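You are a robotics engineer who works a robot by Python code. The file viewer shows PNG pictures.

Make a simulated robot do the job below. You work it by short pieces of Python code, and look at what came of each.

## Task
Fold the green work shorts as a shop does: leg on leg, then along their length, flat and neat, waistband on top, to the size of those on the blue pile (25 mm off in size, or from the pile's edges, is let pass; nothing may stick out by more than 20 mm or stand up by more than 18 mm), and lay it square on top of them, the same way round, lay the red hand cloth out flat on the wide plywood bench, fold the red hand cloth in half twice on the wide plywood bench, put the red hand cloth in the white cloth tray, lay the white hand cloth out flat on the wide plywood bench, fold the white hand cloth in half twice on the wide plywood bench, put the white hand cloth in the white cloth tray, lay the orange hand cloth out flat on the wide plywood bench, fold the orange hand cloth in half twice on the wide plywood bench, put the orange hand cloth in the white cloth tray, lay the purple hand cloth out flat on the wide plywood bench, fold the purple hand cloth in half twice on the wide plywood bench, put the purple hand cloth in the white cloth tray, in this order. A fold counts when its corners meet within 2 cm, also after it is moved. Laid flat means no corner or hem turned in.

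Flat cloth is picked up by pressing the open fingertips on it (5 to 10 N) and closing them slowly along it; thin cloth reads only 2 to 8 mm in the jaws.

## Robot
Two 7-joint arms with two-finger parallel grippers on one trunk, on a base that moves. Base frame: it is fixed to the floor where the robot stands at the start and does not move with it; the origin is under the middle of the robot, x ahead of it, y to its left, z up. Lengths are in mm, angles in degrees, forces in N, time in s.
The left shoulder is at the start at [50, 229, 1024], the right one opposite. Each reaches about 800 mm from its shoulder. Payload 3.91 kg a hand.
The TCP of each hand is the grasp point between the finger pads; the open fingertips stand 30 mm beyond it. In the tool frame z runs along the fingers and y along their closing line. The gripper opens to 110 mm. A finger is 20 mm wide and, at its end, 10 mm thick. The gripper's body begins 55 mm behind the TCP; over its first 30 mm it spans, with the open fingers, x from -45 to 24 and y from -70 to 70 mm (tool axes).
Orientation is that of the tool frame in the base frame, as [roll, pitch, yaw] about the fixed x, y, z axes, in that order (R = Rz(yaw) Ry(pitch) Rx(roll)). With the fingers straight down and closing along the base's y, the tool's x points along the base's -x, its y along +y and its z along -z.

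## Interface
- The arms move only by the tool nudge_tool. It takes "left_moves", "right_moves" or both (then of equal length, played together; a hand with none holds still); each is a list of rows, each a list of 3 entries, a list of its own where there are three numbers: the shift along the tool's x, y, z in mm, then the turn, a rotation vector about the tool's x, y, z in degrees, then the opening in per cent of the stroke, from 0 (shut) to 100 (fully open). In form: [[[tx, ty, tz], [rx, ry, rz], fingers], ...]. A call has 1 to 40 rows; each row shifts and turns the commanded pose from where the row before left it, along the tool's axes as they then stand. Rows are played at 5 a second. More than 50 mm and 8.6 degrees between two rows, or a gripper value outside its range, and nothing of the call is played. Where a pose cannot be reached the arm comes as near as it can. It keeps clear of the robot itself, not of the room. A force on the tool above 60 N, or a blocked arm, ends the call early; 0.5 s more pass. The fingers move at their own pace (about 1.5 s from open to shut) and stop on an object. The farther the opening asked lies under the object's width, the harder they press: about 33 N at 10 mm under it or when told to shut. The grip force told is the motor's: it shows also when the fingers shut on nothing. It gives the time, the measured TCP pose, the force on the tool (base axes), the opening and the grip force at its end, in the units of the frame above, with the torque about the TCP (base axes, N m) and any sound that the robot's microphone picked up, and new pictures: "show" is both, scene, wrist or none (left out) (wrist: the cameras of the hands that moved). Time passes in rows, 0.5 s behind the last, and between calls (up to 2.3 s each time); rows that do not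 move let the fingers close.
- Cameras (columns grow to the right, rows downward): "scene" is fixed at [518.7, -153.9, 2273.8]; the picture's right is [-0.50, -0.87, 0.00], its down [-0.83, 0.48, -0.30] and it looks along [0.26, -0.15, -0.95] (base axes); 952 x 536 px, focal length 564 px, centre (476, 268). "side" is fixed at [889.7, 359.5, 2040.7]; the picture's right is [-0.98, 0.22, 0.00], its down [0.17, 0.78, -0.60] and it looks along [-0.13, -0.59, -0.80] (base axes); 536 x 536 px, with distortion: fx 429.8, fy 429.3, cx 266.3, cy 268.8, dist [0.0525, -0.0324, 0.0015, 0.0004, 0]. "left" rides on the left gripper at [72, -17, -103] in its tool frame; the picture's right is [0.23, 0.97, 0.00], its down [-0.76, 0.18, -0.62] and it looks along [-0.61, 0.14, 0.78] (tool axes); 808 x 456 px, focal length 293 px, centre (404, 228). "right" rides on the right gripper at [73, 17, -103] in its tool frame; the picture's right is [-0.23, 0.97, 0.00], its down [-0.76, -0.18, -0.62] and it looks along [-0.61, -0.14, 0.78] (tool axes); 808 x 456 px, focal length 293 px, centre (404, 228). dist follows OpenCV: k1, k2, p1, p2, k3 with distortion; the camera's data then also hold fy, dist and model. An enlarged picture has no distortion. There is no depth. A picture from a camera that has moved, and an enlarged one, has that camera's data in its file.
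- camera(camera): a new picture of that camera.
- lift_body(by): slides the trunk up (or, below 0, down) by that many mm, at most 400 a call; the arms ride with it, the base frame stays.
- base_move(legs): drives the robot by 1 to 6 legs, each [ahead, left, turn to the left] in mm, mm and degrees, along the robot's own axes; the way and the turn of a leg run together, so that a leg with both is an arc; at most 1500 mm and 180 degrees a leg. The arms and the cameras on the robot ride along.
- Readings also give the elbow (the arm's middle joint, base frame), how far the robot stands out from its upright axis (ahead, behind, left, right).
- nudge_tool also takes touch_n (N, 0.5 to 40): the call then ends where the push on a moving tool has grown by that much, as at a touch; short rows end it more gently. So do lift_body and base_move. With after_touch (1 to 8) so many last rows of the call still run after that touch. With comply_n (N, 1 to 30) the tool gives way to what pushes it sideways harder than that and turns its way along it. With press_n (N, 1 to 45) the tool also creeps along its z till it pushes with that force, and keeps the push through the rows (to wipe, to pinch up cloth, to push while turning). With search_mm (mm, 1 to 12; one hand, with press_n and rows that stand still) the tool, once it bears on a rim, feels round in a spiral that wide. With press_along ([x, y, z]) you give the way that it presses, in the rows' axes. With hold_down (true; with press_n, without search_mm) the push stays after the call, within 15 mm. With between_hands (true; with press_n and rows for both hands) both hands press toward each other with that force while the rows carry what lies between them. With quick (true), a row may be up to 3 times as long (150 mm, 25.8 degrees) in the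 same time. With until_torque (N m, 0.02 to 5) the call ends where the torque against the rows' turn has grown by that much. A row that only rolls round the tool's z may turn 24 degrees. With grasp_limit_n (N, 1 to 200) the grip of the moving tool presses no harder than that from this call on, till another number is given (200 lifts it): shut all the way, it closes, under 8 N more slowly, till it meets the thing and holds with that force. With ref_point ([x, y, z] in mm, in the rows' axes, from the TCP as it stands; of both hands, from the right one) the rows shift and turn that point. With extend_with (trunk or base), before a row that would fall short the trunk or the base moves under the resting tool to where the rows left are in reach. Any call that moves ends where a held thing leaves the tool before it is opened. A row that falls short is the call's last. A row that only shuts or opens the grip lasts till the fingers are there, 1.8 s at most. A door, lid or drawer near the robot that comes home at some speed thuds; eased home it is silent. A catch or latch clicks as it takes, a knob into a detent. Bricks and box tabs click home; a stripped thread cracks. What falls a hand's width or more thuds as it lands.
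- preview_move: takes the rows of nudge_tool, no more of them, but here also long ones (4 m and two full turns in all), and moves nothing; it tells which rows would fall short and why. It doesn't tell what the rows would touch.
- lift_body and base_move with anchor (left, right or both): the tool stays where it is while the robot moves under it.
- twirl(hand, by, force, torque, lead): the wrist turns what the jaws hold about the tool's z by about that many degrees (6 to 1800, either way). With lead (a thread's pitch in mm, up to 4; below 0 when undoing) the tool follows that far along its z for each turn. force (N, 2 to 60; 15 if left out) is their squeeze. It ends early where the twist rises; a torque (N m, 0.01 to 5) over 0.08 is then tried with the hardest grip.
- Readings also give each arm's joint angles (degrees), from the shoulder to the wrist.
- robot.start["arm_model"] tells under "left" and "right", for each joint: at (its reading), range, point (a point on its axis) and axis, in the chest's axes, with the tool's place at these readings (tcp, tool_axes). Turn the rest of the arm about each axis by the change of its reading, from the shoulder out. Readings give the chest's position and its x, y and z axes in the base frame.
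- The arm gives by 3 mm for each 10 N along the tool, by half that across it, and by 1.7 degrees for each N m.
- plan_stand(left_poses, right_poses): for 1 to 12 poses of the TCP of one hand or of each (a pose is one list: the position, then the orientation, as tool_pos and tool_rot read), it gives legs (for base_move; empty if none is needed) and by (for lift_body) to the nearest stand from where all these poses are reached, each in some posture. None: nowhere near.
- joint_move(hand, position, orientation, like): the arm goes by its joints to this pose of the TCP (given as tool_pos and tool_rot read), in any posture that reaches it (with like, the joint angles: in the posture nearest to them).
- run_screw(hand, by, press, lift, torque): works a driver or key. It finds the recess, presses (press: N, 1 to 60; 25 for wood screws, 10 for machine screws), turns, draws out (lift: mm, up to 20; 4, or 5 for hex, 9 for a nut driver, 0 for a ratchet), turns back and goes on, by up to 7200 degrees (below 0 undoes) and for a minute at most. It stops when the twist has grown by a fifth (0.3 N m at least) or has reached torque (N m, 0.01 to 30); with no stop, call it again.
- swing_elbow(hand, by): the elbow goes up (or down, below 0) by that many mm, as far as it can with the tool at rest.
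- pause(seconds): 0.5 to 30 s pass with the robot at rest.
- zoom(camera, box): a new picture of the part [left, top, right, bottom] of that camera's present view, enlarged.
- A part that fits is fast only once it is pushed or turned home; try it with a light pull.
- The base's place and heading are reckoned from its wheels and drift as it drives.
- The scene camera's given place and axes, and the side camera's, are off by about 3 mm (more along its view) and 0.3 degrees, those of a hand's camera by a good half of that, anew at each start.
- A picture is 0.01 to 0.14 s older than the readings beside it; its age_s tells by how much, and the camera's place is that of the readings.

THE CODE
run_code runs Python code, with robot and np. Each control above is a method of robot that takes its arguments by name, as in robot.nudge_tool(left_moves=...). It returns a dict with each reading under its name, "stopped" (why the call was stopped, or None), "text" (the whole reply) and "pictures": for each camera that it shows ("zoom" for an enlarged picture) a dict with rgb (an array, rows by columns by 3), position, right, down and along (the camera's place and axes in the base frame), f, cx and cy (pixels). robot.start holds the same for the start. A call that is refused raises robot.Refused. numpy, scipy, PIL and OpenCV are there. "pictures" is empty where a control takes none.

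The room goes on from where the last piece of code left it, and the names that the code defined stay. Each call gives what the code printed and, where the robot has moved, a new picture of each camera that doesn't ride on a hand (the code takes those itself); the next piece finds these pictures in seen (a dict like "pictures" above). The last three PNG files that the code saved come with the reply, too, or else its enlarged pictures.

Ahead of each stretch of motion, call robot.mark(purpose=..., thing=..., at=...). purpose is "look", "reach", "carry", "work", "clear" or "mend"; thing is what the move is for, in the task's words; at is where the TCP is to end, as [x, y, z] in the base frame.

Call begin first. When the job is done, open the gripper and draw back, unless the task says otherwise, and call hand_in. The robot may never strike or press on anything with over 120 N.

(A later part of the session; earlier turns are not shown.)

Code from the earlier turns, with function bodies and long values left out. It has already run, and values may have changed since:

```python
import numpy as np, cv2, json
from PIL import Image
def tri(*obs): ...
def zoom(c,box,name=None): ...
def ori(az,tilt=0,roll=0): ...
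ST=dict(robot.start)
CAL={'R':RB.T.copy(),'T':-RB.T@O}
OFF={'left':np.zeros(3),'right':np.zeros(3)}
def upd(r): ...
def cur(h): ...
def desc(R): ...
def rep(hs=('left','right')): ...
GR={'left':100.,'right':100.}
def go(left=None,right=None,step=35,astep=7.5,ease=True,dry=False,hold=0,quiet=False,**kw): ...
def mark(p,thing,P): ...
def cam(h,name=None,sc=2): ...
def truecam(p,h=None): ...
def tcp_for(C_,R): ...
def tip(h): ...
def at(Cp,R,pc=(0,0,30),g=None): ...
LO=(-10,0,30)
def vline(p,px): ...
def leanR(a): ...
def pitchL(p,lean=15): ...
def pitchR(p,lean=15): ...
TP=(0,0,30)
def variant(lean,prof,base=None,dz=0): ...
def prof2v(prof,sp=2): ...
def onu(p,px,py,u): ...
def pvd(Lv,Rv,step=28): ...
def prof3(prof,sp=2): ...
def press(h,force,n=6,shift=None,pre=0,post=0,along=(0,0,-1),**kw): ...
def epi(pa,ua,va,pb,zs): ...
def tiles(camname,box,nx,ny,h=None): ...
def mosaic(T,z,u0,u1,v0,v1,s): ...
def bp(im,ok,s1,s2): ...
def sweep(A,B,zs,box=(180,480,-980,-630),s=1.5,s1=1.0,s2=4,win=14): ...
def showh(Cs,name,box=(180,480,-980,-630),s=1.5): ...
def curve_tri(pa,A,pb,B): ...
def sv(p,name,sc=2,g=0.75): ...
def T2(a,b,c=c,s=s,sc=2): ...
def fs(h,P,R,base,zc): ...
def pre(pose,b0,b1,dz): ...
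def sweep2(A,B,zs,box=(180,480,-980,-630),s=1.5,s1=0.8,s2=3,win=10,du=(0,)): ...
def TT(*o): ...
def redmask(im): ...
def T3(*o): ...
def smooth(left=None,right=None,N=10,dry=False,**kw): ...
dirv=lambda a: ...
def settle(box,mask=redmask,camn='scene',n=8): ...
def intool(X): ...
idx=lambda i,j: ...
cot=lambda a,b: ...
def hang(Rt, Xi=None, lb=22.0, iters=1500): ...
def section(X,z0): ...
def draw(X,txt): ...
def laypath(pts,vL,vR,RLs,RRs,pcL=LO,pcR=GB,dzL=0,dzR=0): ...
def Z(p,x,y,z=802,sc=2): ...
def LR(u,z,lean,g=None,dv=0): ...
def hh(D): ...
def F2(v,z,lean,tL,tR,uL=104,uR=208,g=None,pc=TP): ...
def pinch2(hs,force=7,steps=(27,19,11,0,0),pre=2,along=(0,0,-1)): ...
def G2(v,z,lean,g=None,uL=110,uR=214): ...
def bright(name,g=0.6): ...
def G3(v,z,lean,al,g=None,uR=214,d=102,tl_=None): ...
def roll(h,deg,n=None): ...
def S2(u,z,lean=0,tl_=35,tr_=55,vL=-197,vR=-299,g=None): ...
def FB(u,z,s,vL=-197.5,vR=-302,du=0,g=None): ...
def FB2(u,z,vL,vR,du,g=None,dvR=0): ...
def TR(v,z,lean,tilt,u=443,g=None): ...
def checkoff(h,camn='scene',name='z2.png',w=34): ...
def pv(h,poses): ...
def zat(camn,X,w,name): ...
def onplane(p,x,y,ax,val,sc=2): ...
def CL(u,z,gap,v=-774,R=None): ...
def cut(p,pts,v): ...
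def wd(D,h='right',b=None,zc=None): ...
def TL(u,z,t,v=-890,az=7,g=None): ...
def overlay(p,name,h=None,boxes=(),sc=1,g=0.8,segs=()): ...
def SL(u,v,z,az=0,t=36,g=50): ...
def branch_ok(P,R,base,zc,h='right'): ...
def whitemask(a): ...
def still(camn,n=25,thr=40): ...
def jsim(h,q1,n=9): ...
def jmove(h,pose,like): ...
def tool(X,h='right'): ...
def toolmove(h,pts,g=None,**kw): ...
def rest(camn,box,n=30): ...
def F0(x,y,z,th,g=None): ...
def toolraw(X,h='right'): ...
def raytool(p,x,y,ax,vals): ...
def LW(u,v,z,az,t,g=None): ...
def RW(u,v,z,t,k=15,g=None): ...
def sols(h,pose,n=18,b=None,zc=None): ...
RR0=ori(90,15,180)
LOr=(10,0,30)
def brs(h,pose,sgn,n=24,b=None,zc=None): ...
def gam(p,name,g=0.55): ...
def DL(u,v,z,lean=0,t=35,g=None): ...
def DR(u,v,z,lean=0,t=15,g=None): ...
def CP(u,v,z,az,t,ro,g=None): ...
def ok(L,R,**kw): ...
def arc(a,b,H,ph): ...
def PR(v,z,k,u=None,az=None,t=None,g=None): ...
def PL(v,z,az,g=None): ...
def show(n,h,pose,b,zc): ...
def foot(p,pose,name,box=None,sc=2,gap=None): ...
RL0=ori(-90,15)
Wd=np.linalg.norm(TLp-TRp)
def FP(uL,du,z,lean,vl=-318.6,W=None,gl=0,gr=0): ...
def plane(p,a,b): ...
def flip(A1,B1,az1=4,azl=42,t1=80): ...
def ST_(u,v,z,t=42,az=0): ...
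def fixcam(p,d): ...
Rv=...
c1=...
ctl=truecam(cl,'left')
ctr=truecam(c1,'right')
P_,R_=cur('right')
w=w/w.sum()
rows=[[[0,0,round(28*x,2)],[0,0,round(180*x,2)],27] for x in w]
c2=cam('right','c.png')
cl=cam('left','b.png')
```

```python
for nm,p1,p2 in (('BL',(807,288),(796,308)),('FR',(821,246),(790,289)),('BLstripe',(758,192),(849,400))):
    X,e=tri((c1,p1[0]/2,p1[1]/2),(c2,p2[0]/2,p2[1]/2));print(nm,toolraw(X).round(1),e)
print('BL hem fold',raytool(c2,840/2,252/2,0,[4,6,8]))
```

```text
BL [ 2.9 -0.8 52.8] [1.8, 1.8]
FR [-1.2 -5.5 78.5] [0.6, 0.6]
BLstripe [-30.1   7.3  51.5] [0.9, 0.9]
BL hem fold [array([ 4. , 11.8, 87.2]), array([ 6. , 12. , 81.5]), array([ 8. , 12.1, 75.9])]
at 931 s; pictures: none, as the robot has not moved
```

```python
P_,R_=cur('right');Pn=P_+R_@[-9,3.5,41]
mark('reach','purple hand cloth',Pn)
go(None,[(P_+R_@[-8,3,20],R_,27),(Pn,R_,20)],step=15)
r=upd(robot.nudge_tool(right_moves=[[[0,0,0],[0,0,0],10],[[0,0,0],[0,0,0],0],[[0,0,0],[0,0,0],0]]));GR['right']=0;rep(['right'])
c3=cam('right','c.png'); cl=zoom('left',[520,100,760,280],'b.png')
```

```text
{"right joints allow a turn about the tool's z of": [10.0, -300.0]}
t 931.9 stopped None base [-400.2 -475.    -0.1] chest z 1278.7
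  right [ 237.1 -293.8 1188.5] [ 17.1  88.2 180. ] w 21.4 gf 0.1 F [-0.7  0.5  0. ] q [ 57. -19. -56.  59. -34. -46.  67.] elb [-101. -589. 1132.]
t 937.8 stopped None base [-400.2 -475.    -0.1] chest z 1278.7
  right [ 237.6 -294.1 1188.6] [  17.2   88.2 -180. ] w 2.2 gf 3.2 F [-0.3  0.4 -0.1] q [ 57. -19. -56.  58. -34. -46.  67.] elb [-101. -589. 1132.]
at 938 s; pictures: scene, side, c.png, b.png
```

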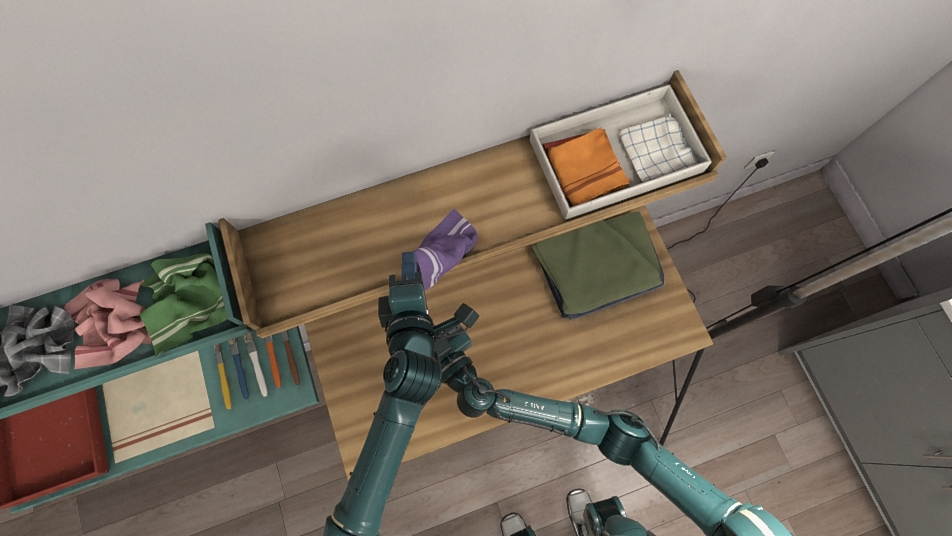

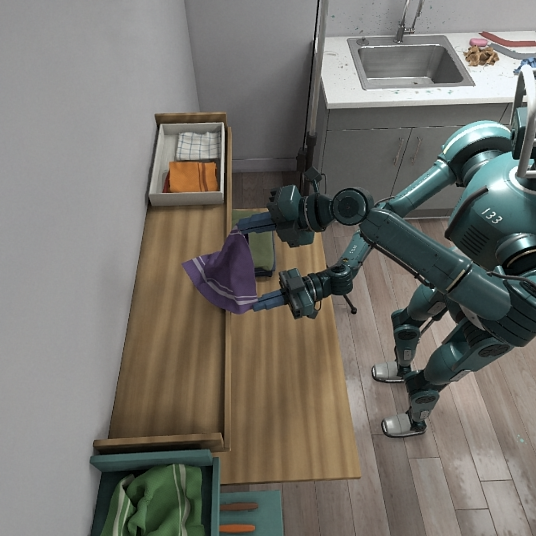

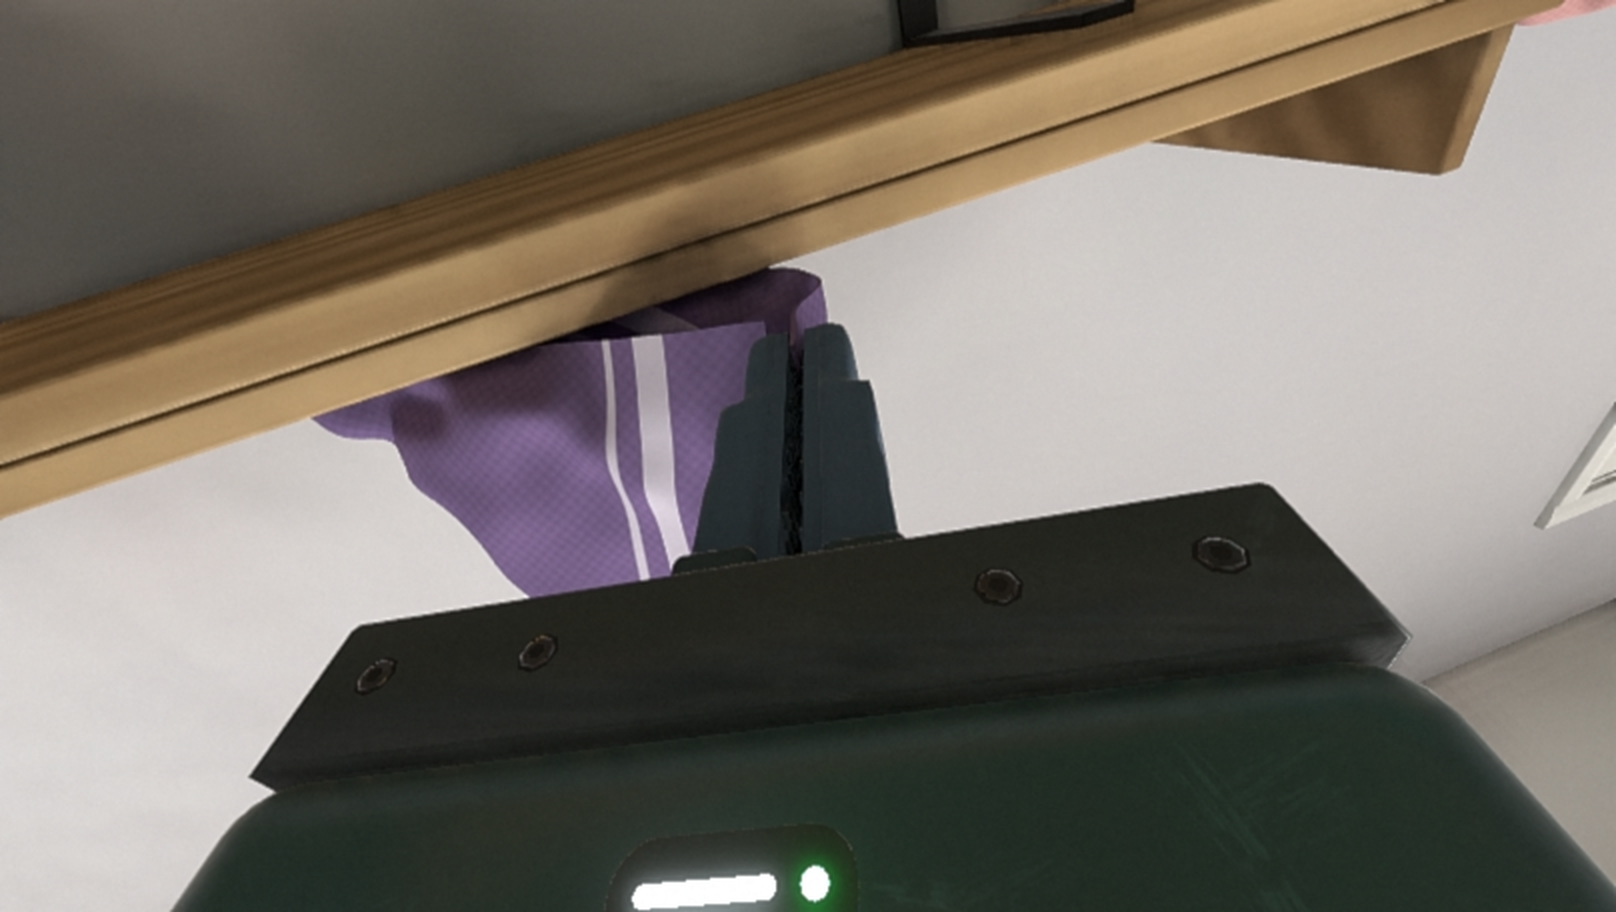

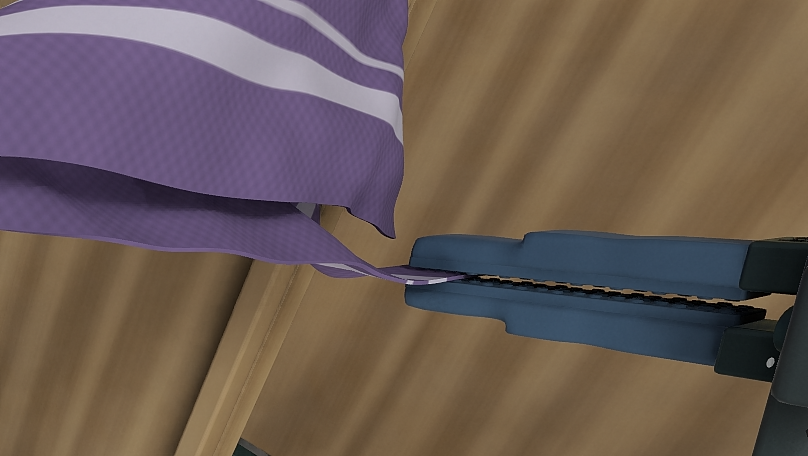

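```python
r=upd(robot.camera(camera='right')) if False else robot.camera(camera='right')
print({k:r[k] for k in r if 'grip' in k or 'open' in k})
print(tip('left'),tip('right'),np.linalg.norm(tip('left')+OFF['left']-tip('right')-OFF['right']))
z=zoom('side',[215,215,305,325],'a.png')
```

```text
{}
[ 284.1 -321.7 1425.1] [ 266.2 -285.2 1187.7] 242.97706937523247
at 938 s; pictures: a.png
```

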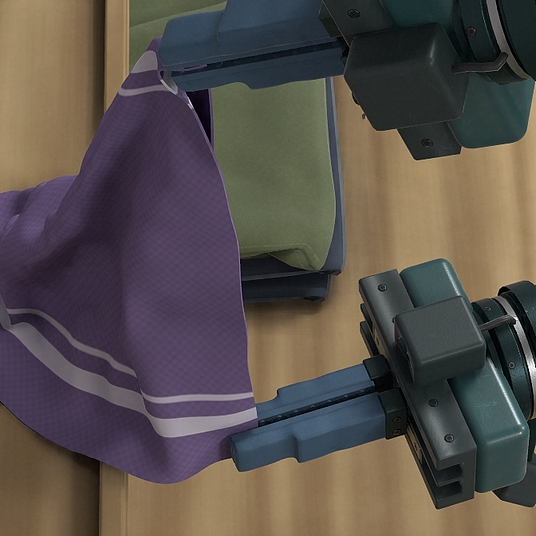

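```python
print(CAL)
X,e=tri((c1,807/2,288/2),(c2,796/2,308/2));print('BL told',CAL['R']@X+CAL['T'])
print(Z(ctl,1343,406,z=1177),Z(ctr,807,288,z=1177))
print(desc(RL0),desc(RR0),Wd)
```

```text
{'R': array([[ 1. , -0.2,  0. ],
       [ 0.2,  1. ,  0. ],
       [ 0. ,  0. ,  1. ]]), 'T': array([-554.6, -264.7,    0. ])}
BL told [ 250.2 -284.4 1176.7]
[ 255.1 -302.3 1177. ] [ 250.  -292.5 1177. ]
[-90.  15.   0.] [ 90.  15. 180.] 227.394138485957
at 938 s; pictures: none, as the robot has not moved
```

```python
Lv=[CP(268,-312,1400,-25,46,52),CP(245,-302,1355,-42,36,0),CP(225,-300,1305,-57,44,-62),CP(210,-302,1272,-66,58,-120)]
Rv=[CP(235,-340,1185,17,82,160),CP(215,-425,1195,15,70,130),CP(208,-497,1230,12,57,105),CP(208,-530,1270,10,45,90)]
D=go(Lv,Rv,step=30,dry=True)
print(hh(D));print(wd(D,'left'),wd(D,'right'))
print([int(np.linalg.norm(l[0]+l[1]@TP-r[0]-r[1]@TP)) for l,r in zip(D['left'],D['right'])])
for p in Lv: print(brs('left',p,1)[::2])
```

```text
rows 27 {'left': {}, 'right': {}}
every row is in reach
[132, 136, 141, 145, 149, 153, 152, 151, 150, 149, 148, 147, 146, 146, 146, 146, 147, 149, 151, 157, 163, 170, 177, 185, 194, 199, 200]
[504, 512, 522, 531, 540, 548, 551, 554, 556, 558, 559, 559, 556, 552, 548, 544, 539, 534, 530, 528, 526, 524, 521, 518, 514, 510, 509] [541, 530, 519, 507, 496, 485, 473, 461, 450, 440, 433, 428, 423, 420, 417, 416, 416, 418, 420, 423, 426, 430, 435, 440, 446, 453, 455]
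[239, 235, 231, 226, 222, 219, 215, 211, 208, 205, 204, 203, 203, 203, 204, 205, 207, 209, 211, 213, 215, 218, 221, 223, 225, 227, 228]
[(0, [90, 0, 0, 60, -161, 107, -65]), (30, [94, 14, -27, 60, -133, 98, -52]), (60, [104, 26, -56, 60, -106, 85, -44]), (90, [120, 30, -90, 60, -81, 70, -43]), (120, [136, 25, -124, 60, -52, 56, -50])]
[(0, [90, 4, 0, 55, -152, 115, -27]), (30, [93, 17, -27, 55, -122, 106, -16]), (60, [103, 26, -58, 55, -95, 92, -12]), (90, [118, 30, -92, 55, -68, 79, -14]), (120, [132, 26, -126, 55, -39, 68, -23])]
[(0, [77, 8, 2, 67, -136, 115, 26]), (30, [81, 24, -24, 67, -108, 101, 36]), (60, [93, 37, -56, 67, -83, 84, 37]), (90, [113, 41, -94, 67, -56, 68, 31]), (120, [132, 35, -131, 67, -25, 57, 17])]
[(0, [65, 12, 6, 75, -119, 108, 79]), (30, [68, 30, -20, 75, -94, 90, 84]), (60, [80, 44, -52, 75, -70, 72, 82]), (90, [106, 50, -94, 75, -41, 57, 70]), (120, [129, 42, -136, 75, -5, 50, 49])]
at 938 s; pictures: scene, side
```

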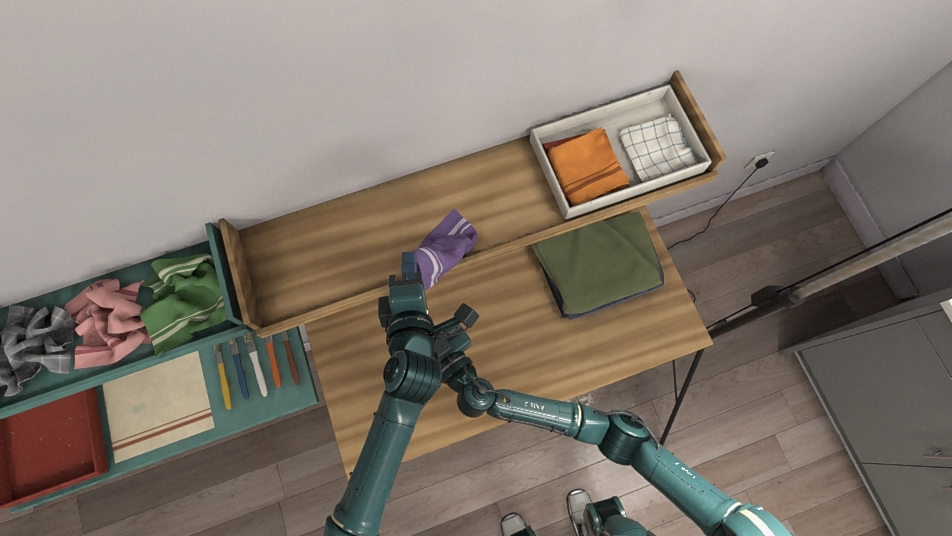

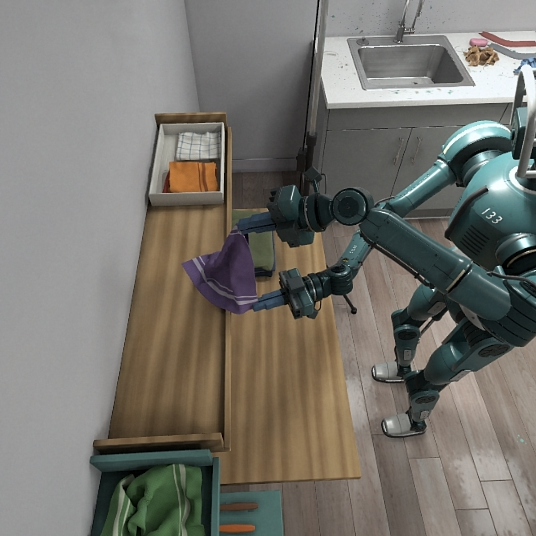

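```python
mark('carry','purple hand cloth',(195,-420,1140))
r=go(Lv,Rv,step=30)
if not r['stopped']:
    r=upd(robot.lift_body(by=1130-ST['chest position'][2]));rep()
a=zoom('scene',[380,230,600,400],'a.png')
b=zoom('side',[200,215,350,365],'b.png')
c=cam('right','c.png')
```

```text
{"left joints allow a turn about the tool's z of": [250.0, -130.0], "right joints allow a turn about the tool's z of": [260.0, -140.0]}
t 944.3 stopped None base [-400.2 -475.    -0.1] chest z 1279.0
  left [ 201.5 -278.  1287.9] [ -66.1   58.  -120. ] w 1.8 gf 33.2 F [-1.   0.7 -1.1] q [ 115.   50. -110.   73.  -28.   56.   61.] elb [-152.  -22. 1363.]
  right [ 186.6 -533.1 1291. ] [ 9.8 44.8 90.3] w 2.1 gf 3.4 F [-0.4  0.  -0.2] q [ 88.  19. -60.  90.  50. -93. -40.] elb [ -49. -787. 1279.]
t 947.1 stopped None base [-400.2 -475.    -0.1] chest z 1129.7
  left [ 200.9 -278.6 1140.1] [ -66.1   58.1 -120. ] w 1.8 gf 32.7 F [-0.9  1.3 -1.1] q [ 116.   50. -112.   73.  -27.   56.   61.] elb [-153.  -22. 1217.]
  right [ 186.1 -533.1 1143.6] [ 9.9 44.8 90.3] w 2.1 gf 3.6 F [-0.6 -0.3 -0.2] q [ 89.  19. -61.  90.  51. -92. -40.] elb [ -50. -788. 1134.]
at 949 s; pictures: scene, side, a.png, b.png, c.png
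```

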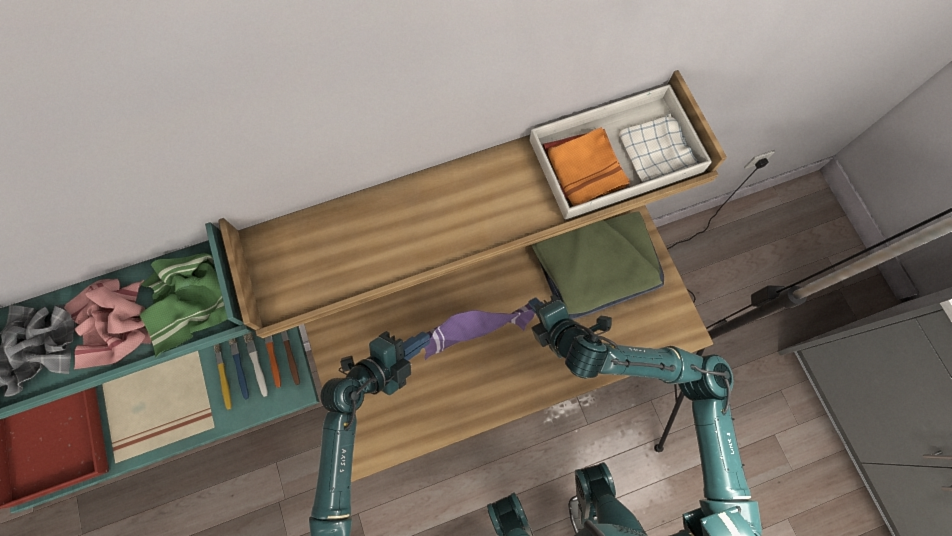

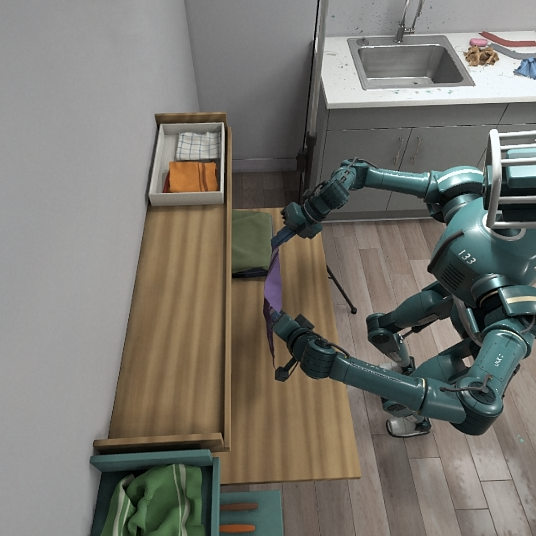

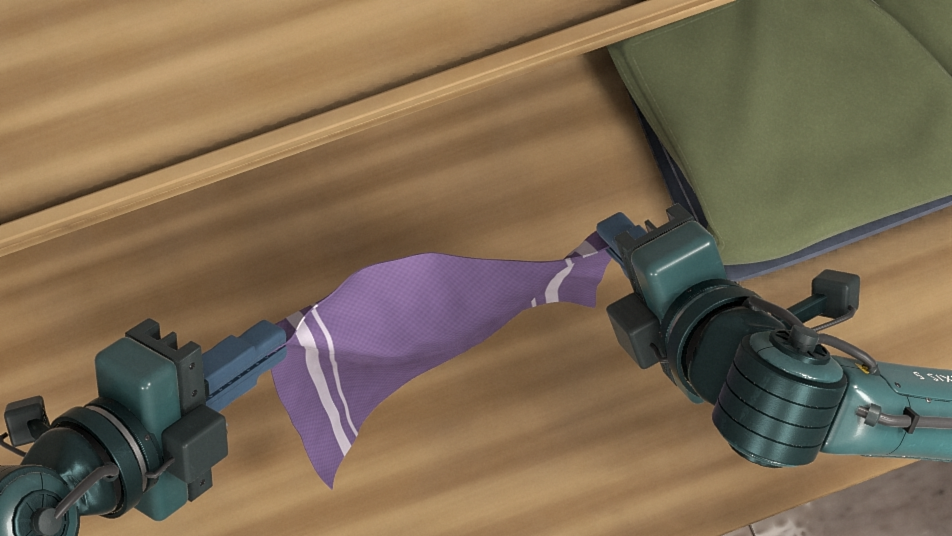

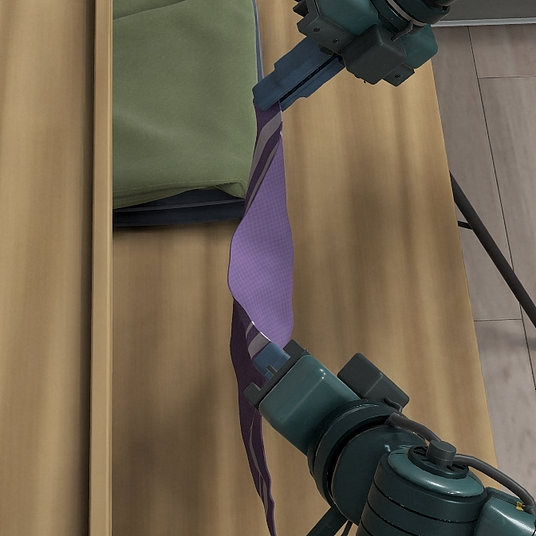

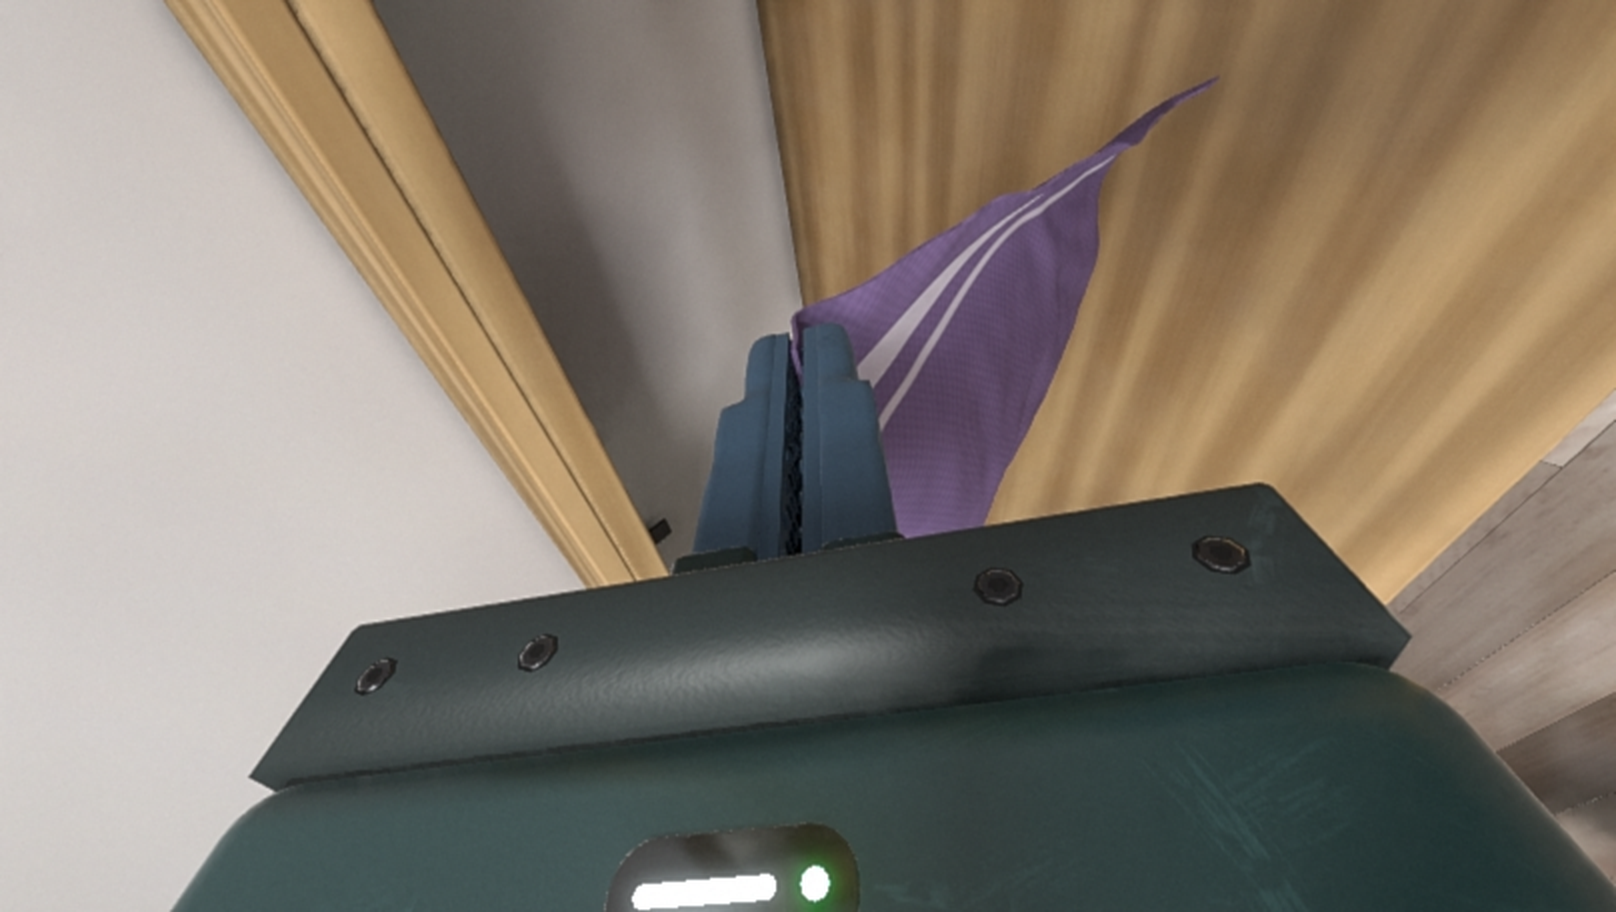

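```python
b=zoom('side',[230,290,320,380],'b.png')
cl=cam('left','c.png')
ctr=truecam(c,'right')
print('BR',T3((a,596,307,1),(ctr,1218,77,2)))
print(tip('left'),tip('right'))
```

```text
BR (array([ 192.1, -541. ,  899.9]), [3.1, 3.1])
[ 211.2 -301.9 1124.2] [ 206.9 -529.5 1122.3]
at 952 s; pictures: b.png, c.png
```

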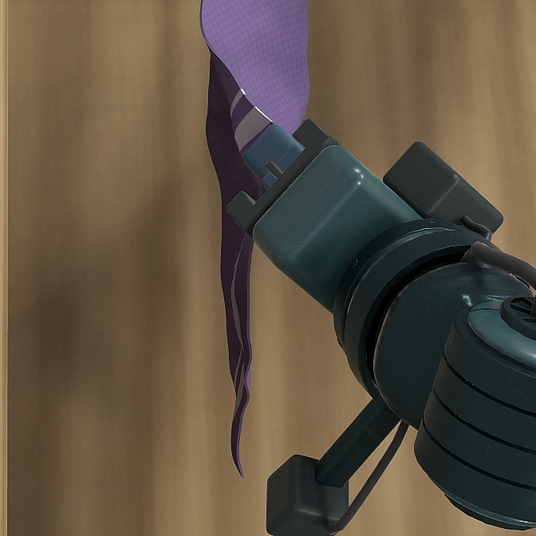

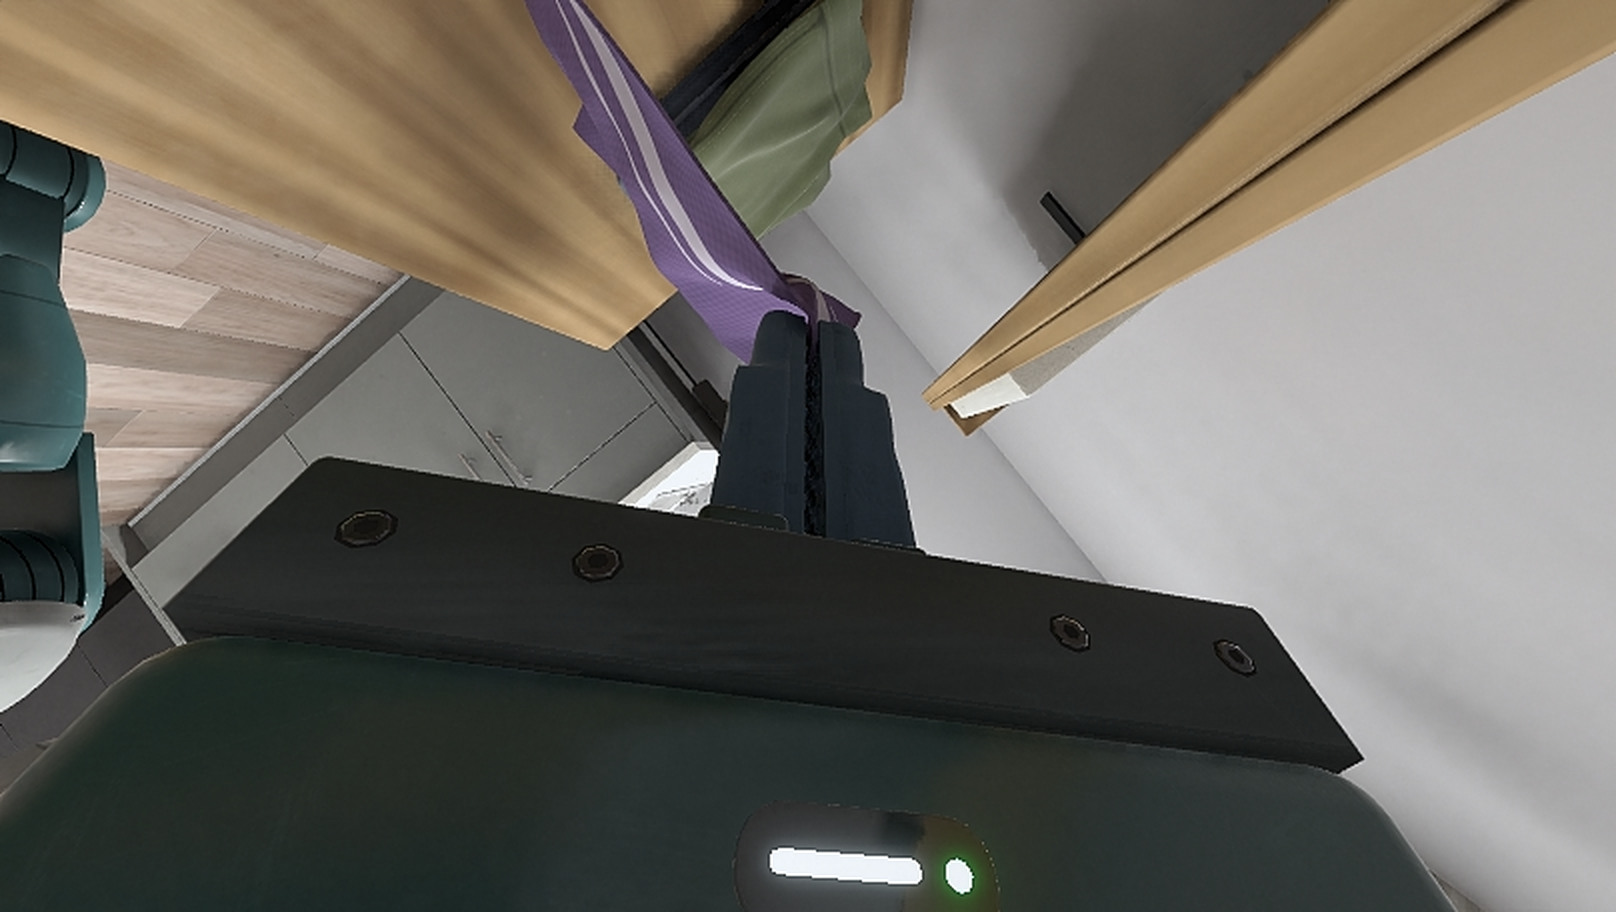

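```python
ctl=truecam(cl,'left')
print('FR',T3((a,332,489,1),(b,243,477,1)))
print('BR',T3((a,596,307,1),(ctl,573,127,2)),T3((ctr,1218,77,2),(ctl,573,127,2)))
tab=[(272,1090,-62,64,-120,10,52),(318,1066,-58,68,-122,9,60),(302,1046,-58,67,-120,9,59),(264,1020,-60,64,-116,9,55),(184,946,-64,56,-106,8,50),(92,856,-68,48,-96,6,46),(52,820,-70,45,-90,5,45),(42,812,-70,45,-90,5,45)]
Lv=[CP(u,-303,z,az,t,ro) for u,z,az,t,ro,azr,tr in tab]
Rv=[CP(u+3,-537,z,azr,tr,90) for u,z,az,t,ro,azr,tr in tab]
D=go(Lv,Rv,step=[24,15,10,18,24,24,18,8],dry=True)
print(wd(D,'left'),wd(D,'right'))
```

```text
FR (array([ 183.8, -309.6,  766.4]), [37.1, 37.1])
BR (array([ 199.5, -549.6,  844.3]), [4.2, 4.2]) (array([ 197.3, -529.7,  858.9]), [1.6, 1.6])
rows 28 {'left': {('body', 'lip'): (-6, 6), ('body', 'shelf'): (-6, 6), ('fing', 'bench'): (5, 27), ('body', 'bench'): (23, 27)}, 'right': {('fing', 'bench'): (5, 27)}}
every row is in reach
[514, 525, 535, 545, 556, 567, 572, 570, 565, 556, 548, 535, 522, 510, 497, 484, 471, 460, 448, 437, 426, 416, 408, 400, 394, 389, 386, 385] [459, 468, 477, 484, 493, 502, 505, 503, 498, 490, 481, 468, 455, 441, 427, 414, 401, 389, 377, 367, 358, 350, 344, 338, 333, 330, 328, 328]
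at 952 s; pictures: scene, side
```

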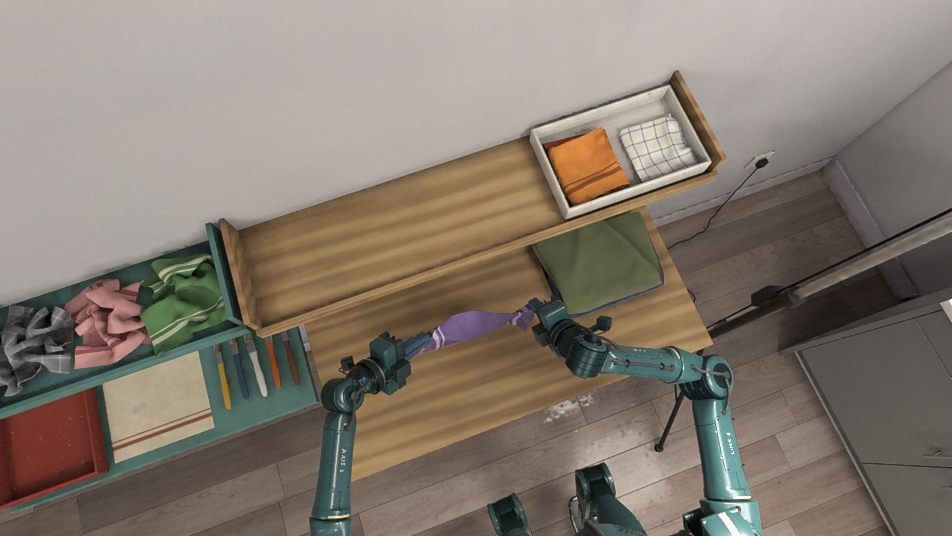

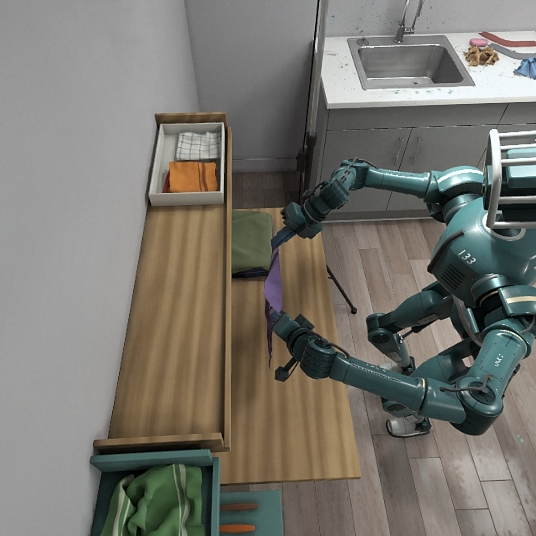

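```python
tab=[(268,1090,-54,70,-120,10,52),(311,1068,-46,78,-122,9,60),(296,1047,-47,76,-120,9,59),(259,1020,-53,69,-116,9,55),(180,946,-62,57,-106,8,50),(88,856,-68,48,-96,6,46),(48,820,-70,45,-90,5,45),(38,812,-70,45,-90,5,45)]
Lv=[CP(u,-303,z,az,t,ro) for u,z,az,t,ro,azr,tr in tab]
Rv=[CP(u+3,-537,z,azr,tr,90) for u,z,az,t,ro,azr,tr in tab]
D=go(Lv,Rv,step=[24,15,10,18,24,24,18,8],dry=True)
print(wd(D,'left'),wd(D,'right'))
print(brs('left',Lv[1],1))
a=zoom('scene',[400,270,560,380],'a.png')
```

```text
rows 27 {'left': {('body', 'shelf'): (20, 5), ('body', 'lip'): (20, 5), ('fing', 'bench'): (5, 26), ('body', 'bench'): (23, 26)}, 'right': {('fing', 'bench'): (5, 26)}}
every row is in reach
[510, 510, 509, 510, 517, 522, 520, 519, 513, 509, 504, 497, 489, 481, 472, 463, 453, 442, 432, 422, 413, 405, 397, 391, 386, 383, 382] [458, 467, 475, 482, 491, 498, 498, 494, 488, 480, 468, 455, 441, 427, 413, 400, 388, 376, 365, 355, 347, 341, 335, 330, 327, 325, 325]
[(0, [53, 9, 7, 71, -120, 71, 75]), (15, [53, 17, -6, 71, -109, 63, 79]), (30, [55, 26, -19, 71, -99, 54, 81]), (45, [59, 33, -33, 71, -87, 46, 82]), (60, [66, 40, -50, 71, -73, 37, 80]), (75, [76, 44, -69, 71, -55, 29, 72]), (90, [88, 46, -90, 71, -29, 23, 58]), (105, [100, 44, -110, 71, 4, 21, 35]), (120, [110, 40, -129, 71, 36, 24, 13]), (135, [117, 34, -146, 71, 60, 31, 1])]
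at 952 s; pictures: scene, side, a.png
```

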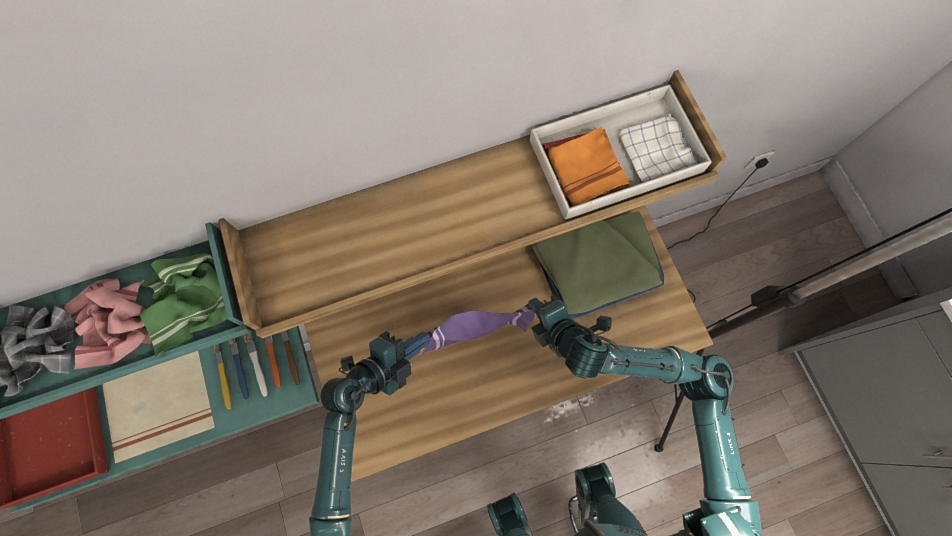

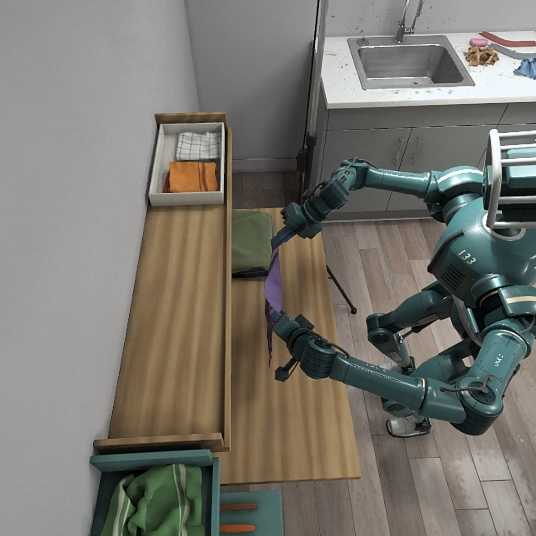

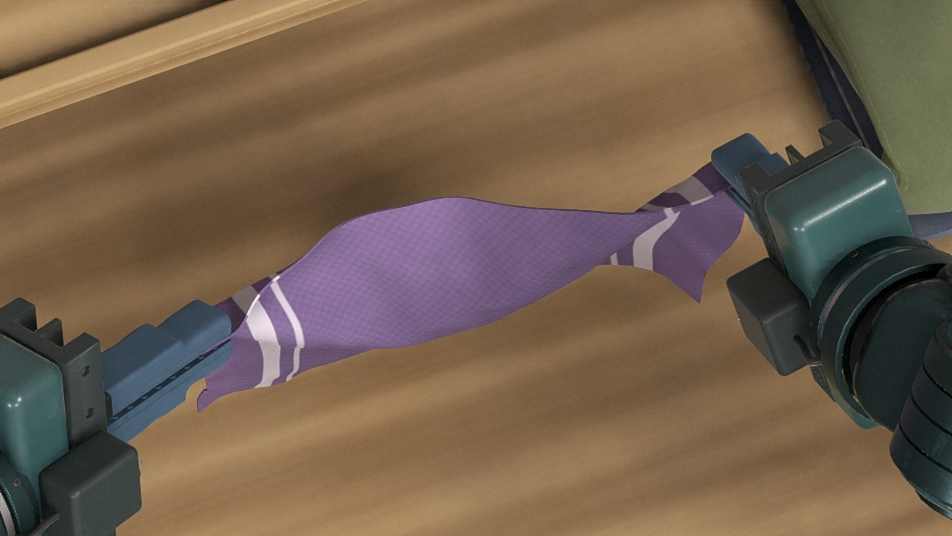

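```python
mark('work','purple hand cloth',(25,-420,833))
r=go(Lv,Rv,step=[24,15,10,18,24,24,18,8])
a=zoom('scene',[380,250,600,440],'a.png')
b=zoom('side',[215,260,355,400],'b.png')
```

```text
{"left joints allow a turn about the tool's z of": [210.0, -170.0], "right joints allow a turn about the tool's z of": [170.0, -230.0]}
t 957.8 stopped None base [-400.2 -475.    -0.1] chest z 1130.0
  left [  31.7 -282.8  831.8] [-69.9  44.8 -89.9] w 1.8 gf 32.5 F [-0.7  1.2 -0.9] q [  91.   67. -124.  109.  -55.   24.   28.] elb [-212.   32. 1123.]
  right [  20.  -540.   831.6] [ 4.9 44.9 89.6] w 2.1 gf 3.9 F [-0.3  0.   0.2] q [ 49.  30. -84. 122.   8. -90.  -9.] elb [-137. -841.  949.]
at 958 s; pictures: scene, side, a.png, b.png
```

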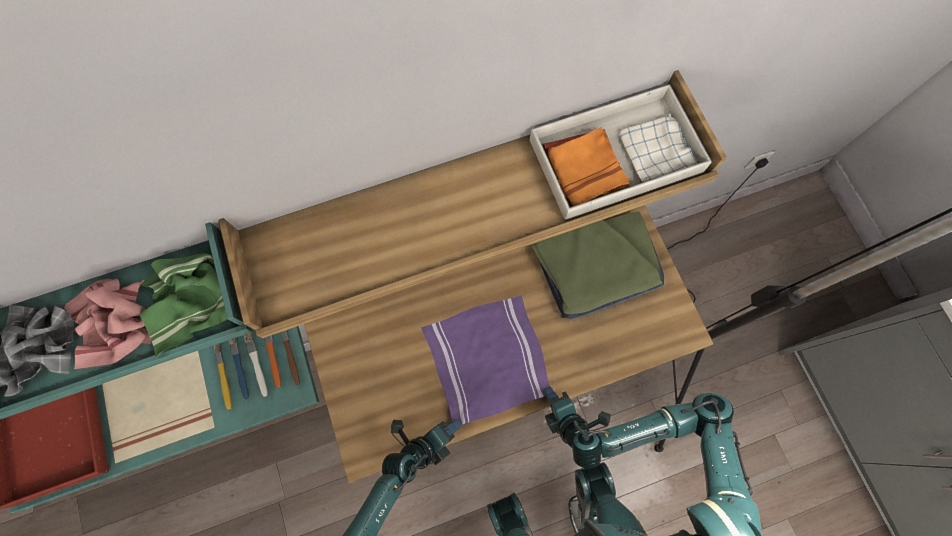

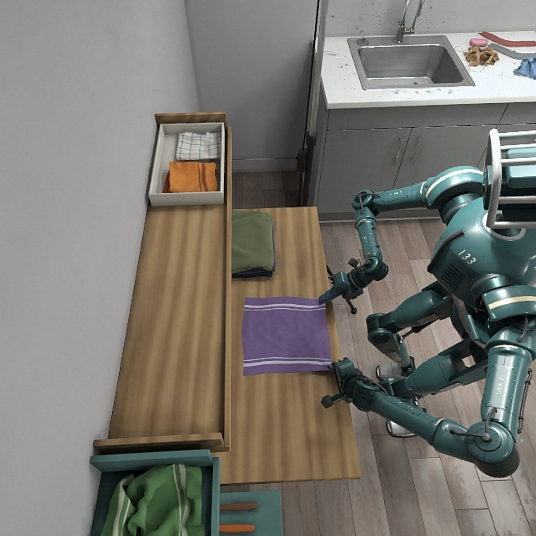

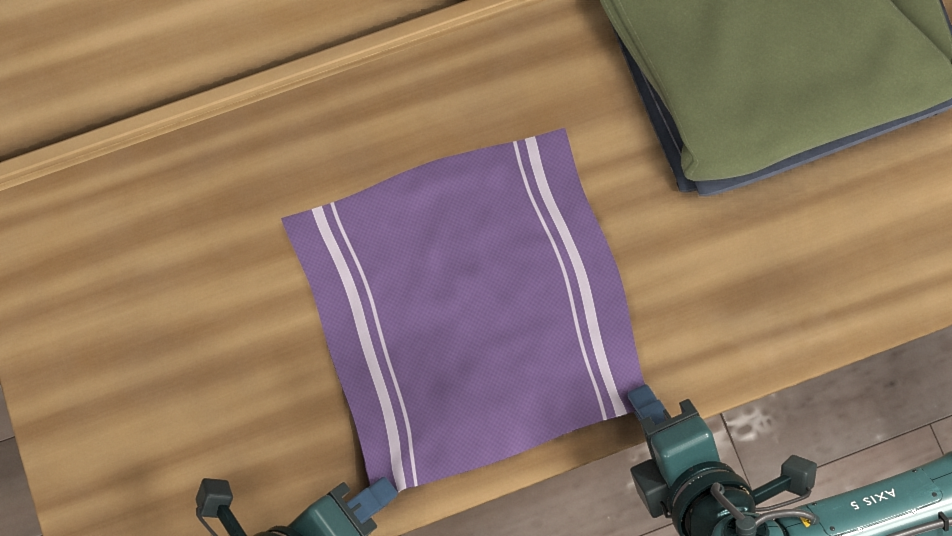

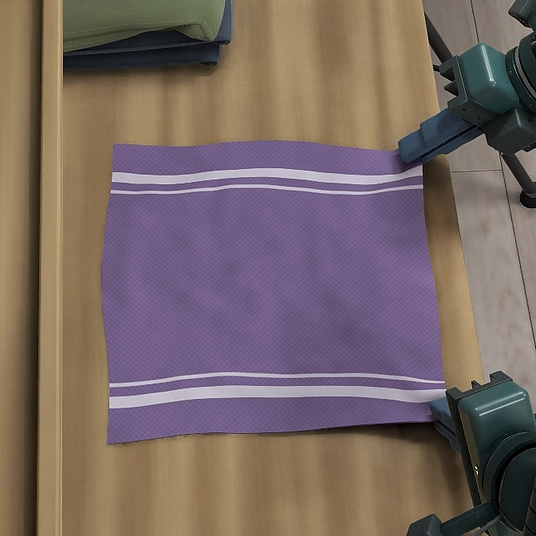

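```python
for nm,pa,pb in (('BL',(282,218),(109,444)),('BR',(566,128),(113,144))):
    print(nm,T3((a,*pa,1),(b,*pb,1)),Z(a,*pa,z=802,sc=1),Z(b,*pb,z=802,sc=1))
for xy in [(432,161),(318,305),(340,385),(368,480),(600,222),(622,285),(642,382),(520,450),(605,420),(415,486)]:
    print(xy,Z(a,*xy,z=802,sc=1))
```

```text
BL (array([ 305.4, -290.9,  805.1]), [1.5, 1.5]) [ 307.6 -291.4  802. ] [ 304.2 -291.6  802. ]
BR (array([ 296.1, -572.9,  806.9]), [0.0, 0.0]) [ 297.2 -573.7  802. ] [ 296.2 -576.1  802. ]
(432, 161) [ 310.8 -442.5  802. ]
(318, 305) [ 218.8 -296.9  802. ]
(340, 385) [ 143.2 -292.3  802. ]
(368, 480) [  55.6 -288.5  802. ]
(600, 222) [ 201.6 -570.4  802. ]
(622, 285) [ 139.6 -567.5  802. ]
(642, 382) [  51.4 -551.4  802. ]
(520, 450) [  33.3 -425.6  802. ]
(605, 420) [  31.5 -507.2  802. ]
(415, 486) [  36.3 -326.3  802. ]
at 958 s; pictures: none, as the robot has not moved
```

```python
RLf=ori(-70,45,-90);RRf=ori(5,45,90)
mark('work','purple hand cloth',(20,-548,832))
r=go([CP(37,-301,811,-70,45,-90,0)],[CP(39,-546,811,5,45,90,0)],step=8,quiet=True)
print(ST['left_contact_force'],ST['right_contact_force'])
Lv=[CP(37,-301,813,-70,45,-90,13),CP(30,-278,818,-70,44,-88,15),CP(32,-255,845,-73,38,-72,22),CP(90,-262,885,-82,25,-35,30),at((160,-290,885),RL0,LO,36)]
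Rv=[CP(39,-546,813,5,45,90,13),CP(18,-556,818,5,44,90,15),CP(8,-578,845,12,38,97,22),CP(70,-585,885,45,22,133,30),at((156,-572,885),RR0,LOr,36)]
D=go(Lv,Rv,step=[1.2,12,22,32,32],dry=True)
```

```text
{"left joints allow a turn about the tool's z of": [210.0, -170.0], "right joints allow a turn about the tool's z of": [170.0, -230.0]}
[-0.7, 0.9, -0.9] [-0.2, 0.8, 0.1]
rows 21 {'left': {('fing', 'bench'): (1, 2), ('body', 'bench'): (22, 0)}, 'right': {('fing', 'bench'): (1, 2)}}
every row is in reach
at 959 s; pictures: scene, side
```

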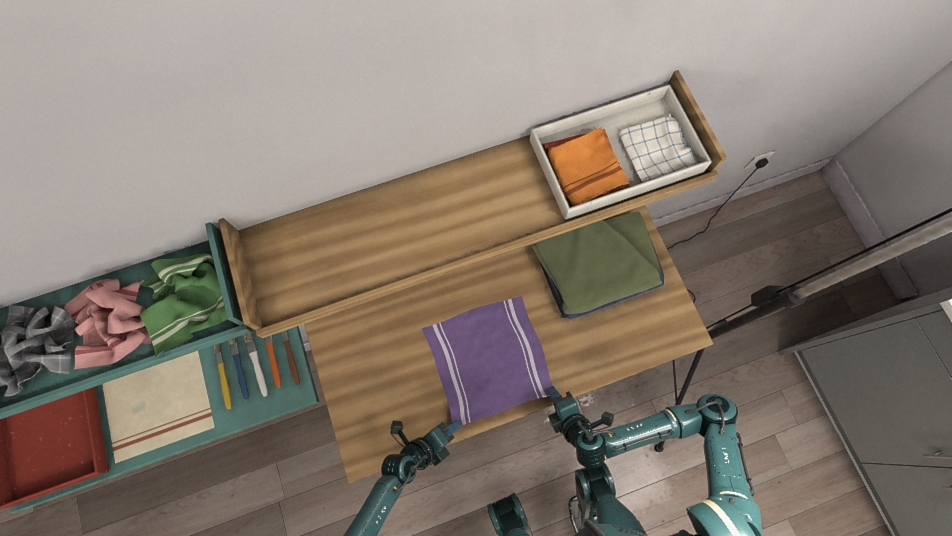

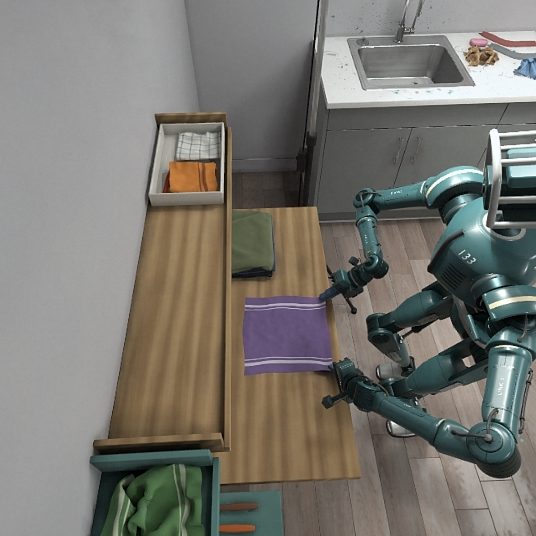

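```python
Lv[0]=CP(37,-301,814,-70,45,-90,13);Rv[0]=CP(39,-546,814,5,45,90,13)
mark('clear','purple hand cloth',(160,-430,915))
r=go(Lv,Rv,step=[1.0,12,22,32,32])
a=zoom('scene',[410,280,580,440],'a.png')
b=zoom('side',[225,275,345,395],'b.png')
cl=cam('left');cr=cam('right')
Image.fromarray(np.vstack([cl['rgb'],cr['rgb']])).resize((1212,1368),Image.LANCZOS).save('c.png')
```

```text
{"left joints allow a turn about the tool's z of": [110.0, -240.0], "right joints allow a turn about the tool's z of": [220.0, -120.0]}
t 968.2 stopped None base [-400.2 -475.    -0.1] chest z 1129.9
  left [ 159.8 -291.8  916. ] [-90.1  15.3   0. ] w 38.4 gf 0.1 F [-1.3  0.5 -0.2] q [  99.   38. -111.   75.  -65.   69.  -60.] elb [ -95.  -72. 1164.]
  right [ 155.7 -570.2  917.4] [  90.9   14.9 -179.2] w 39.4 gf 0.0 F [-0.4 -0.4 -0.1] q [ 71.  21. -62.  73.  77. -93. -44.] elb [ -67. -801. 1041.]
at 968 s; pictures: scene, side, a.png, b.png, c.png
```

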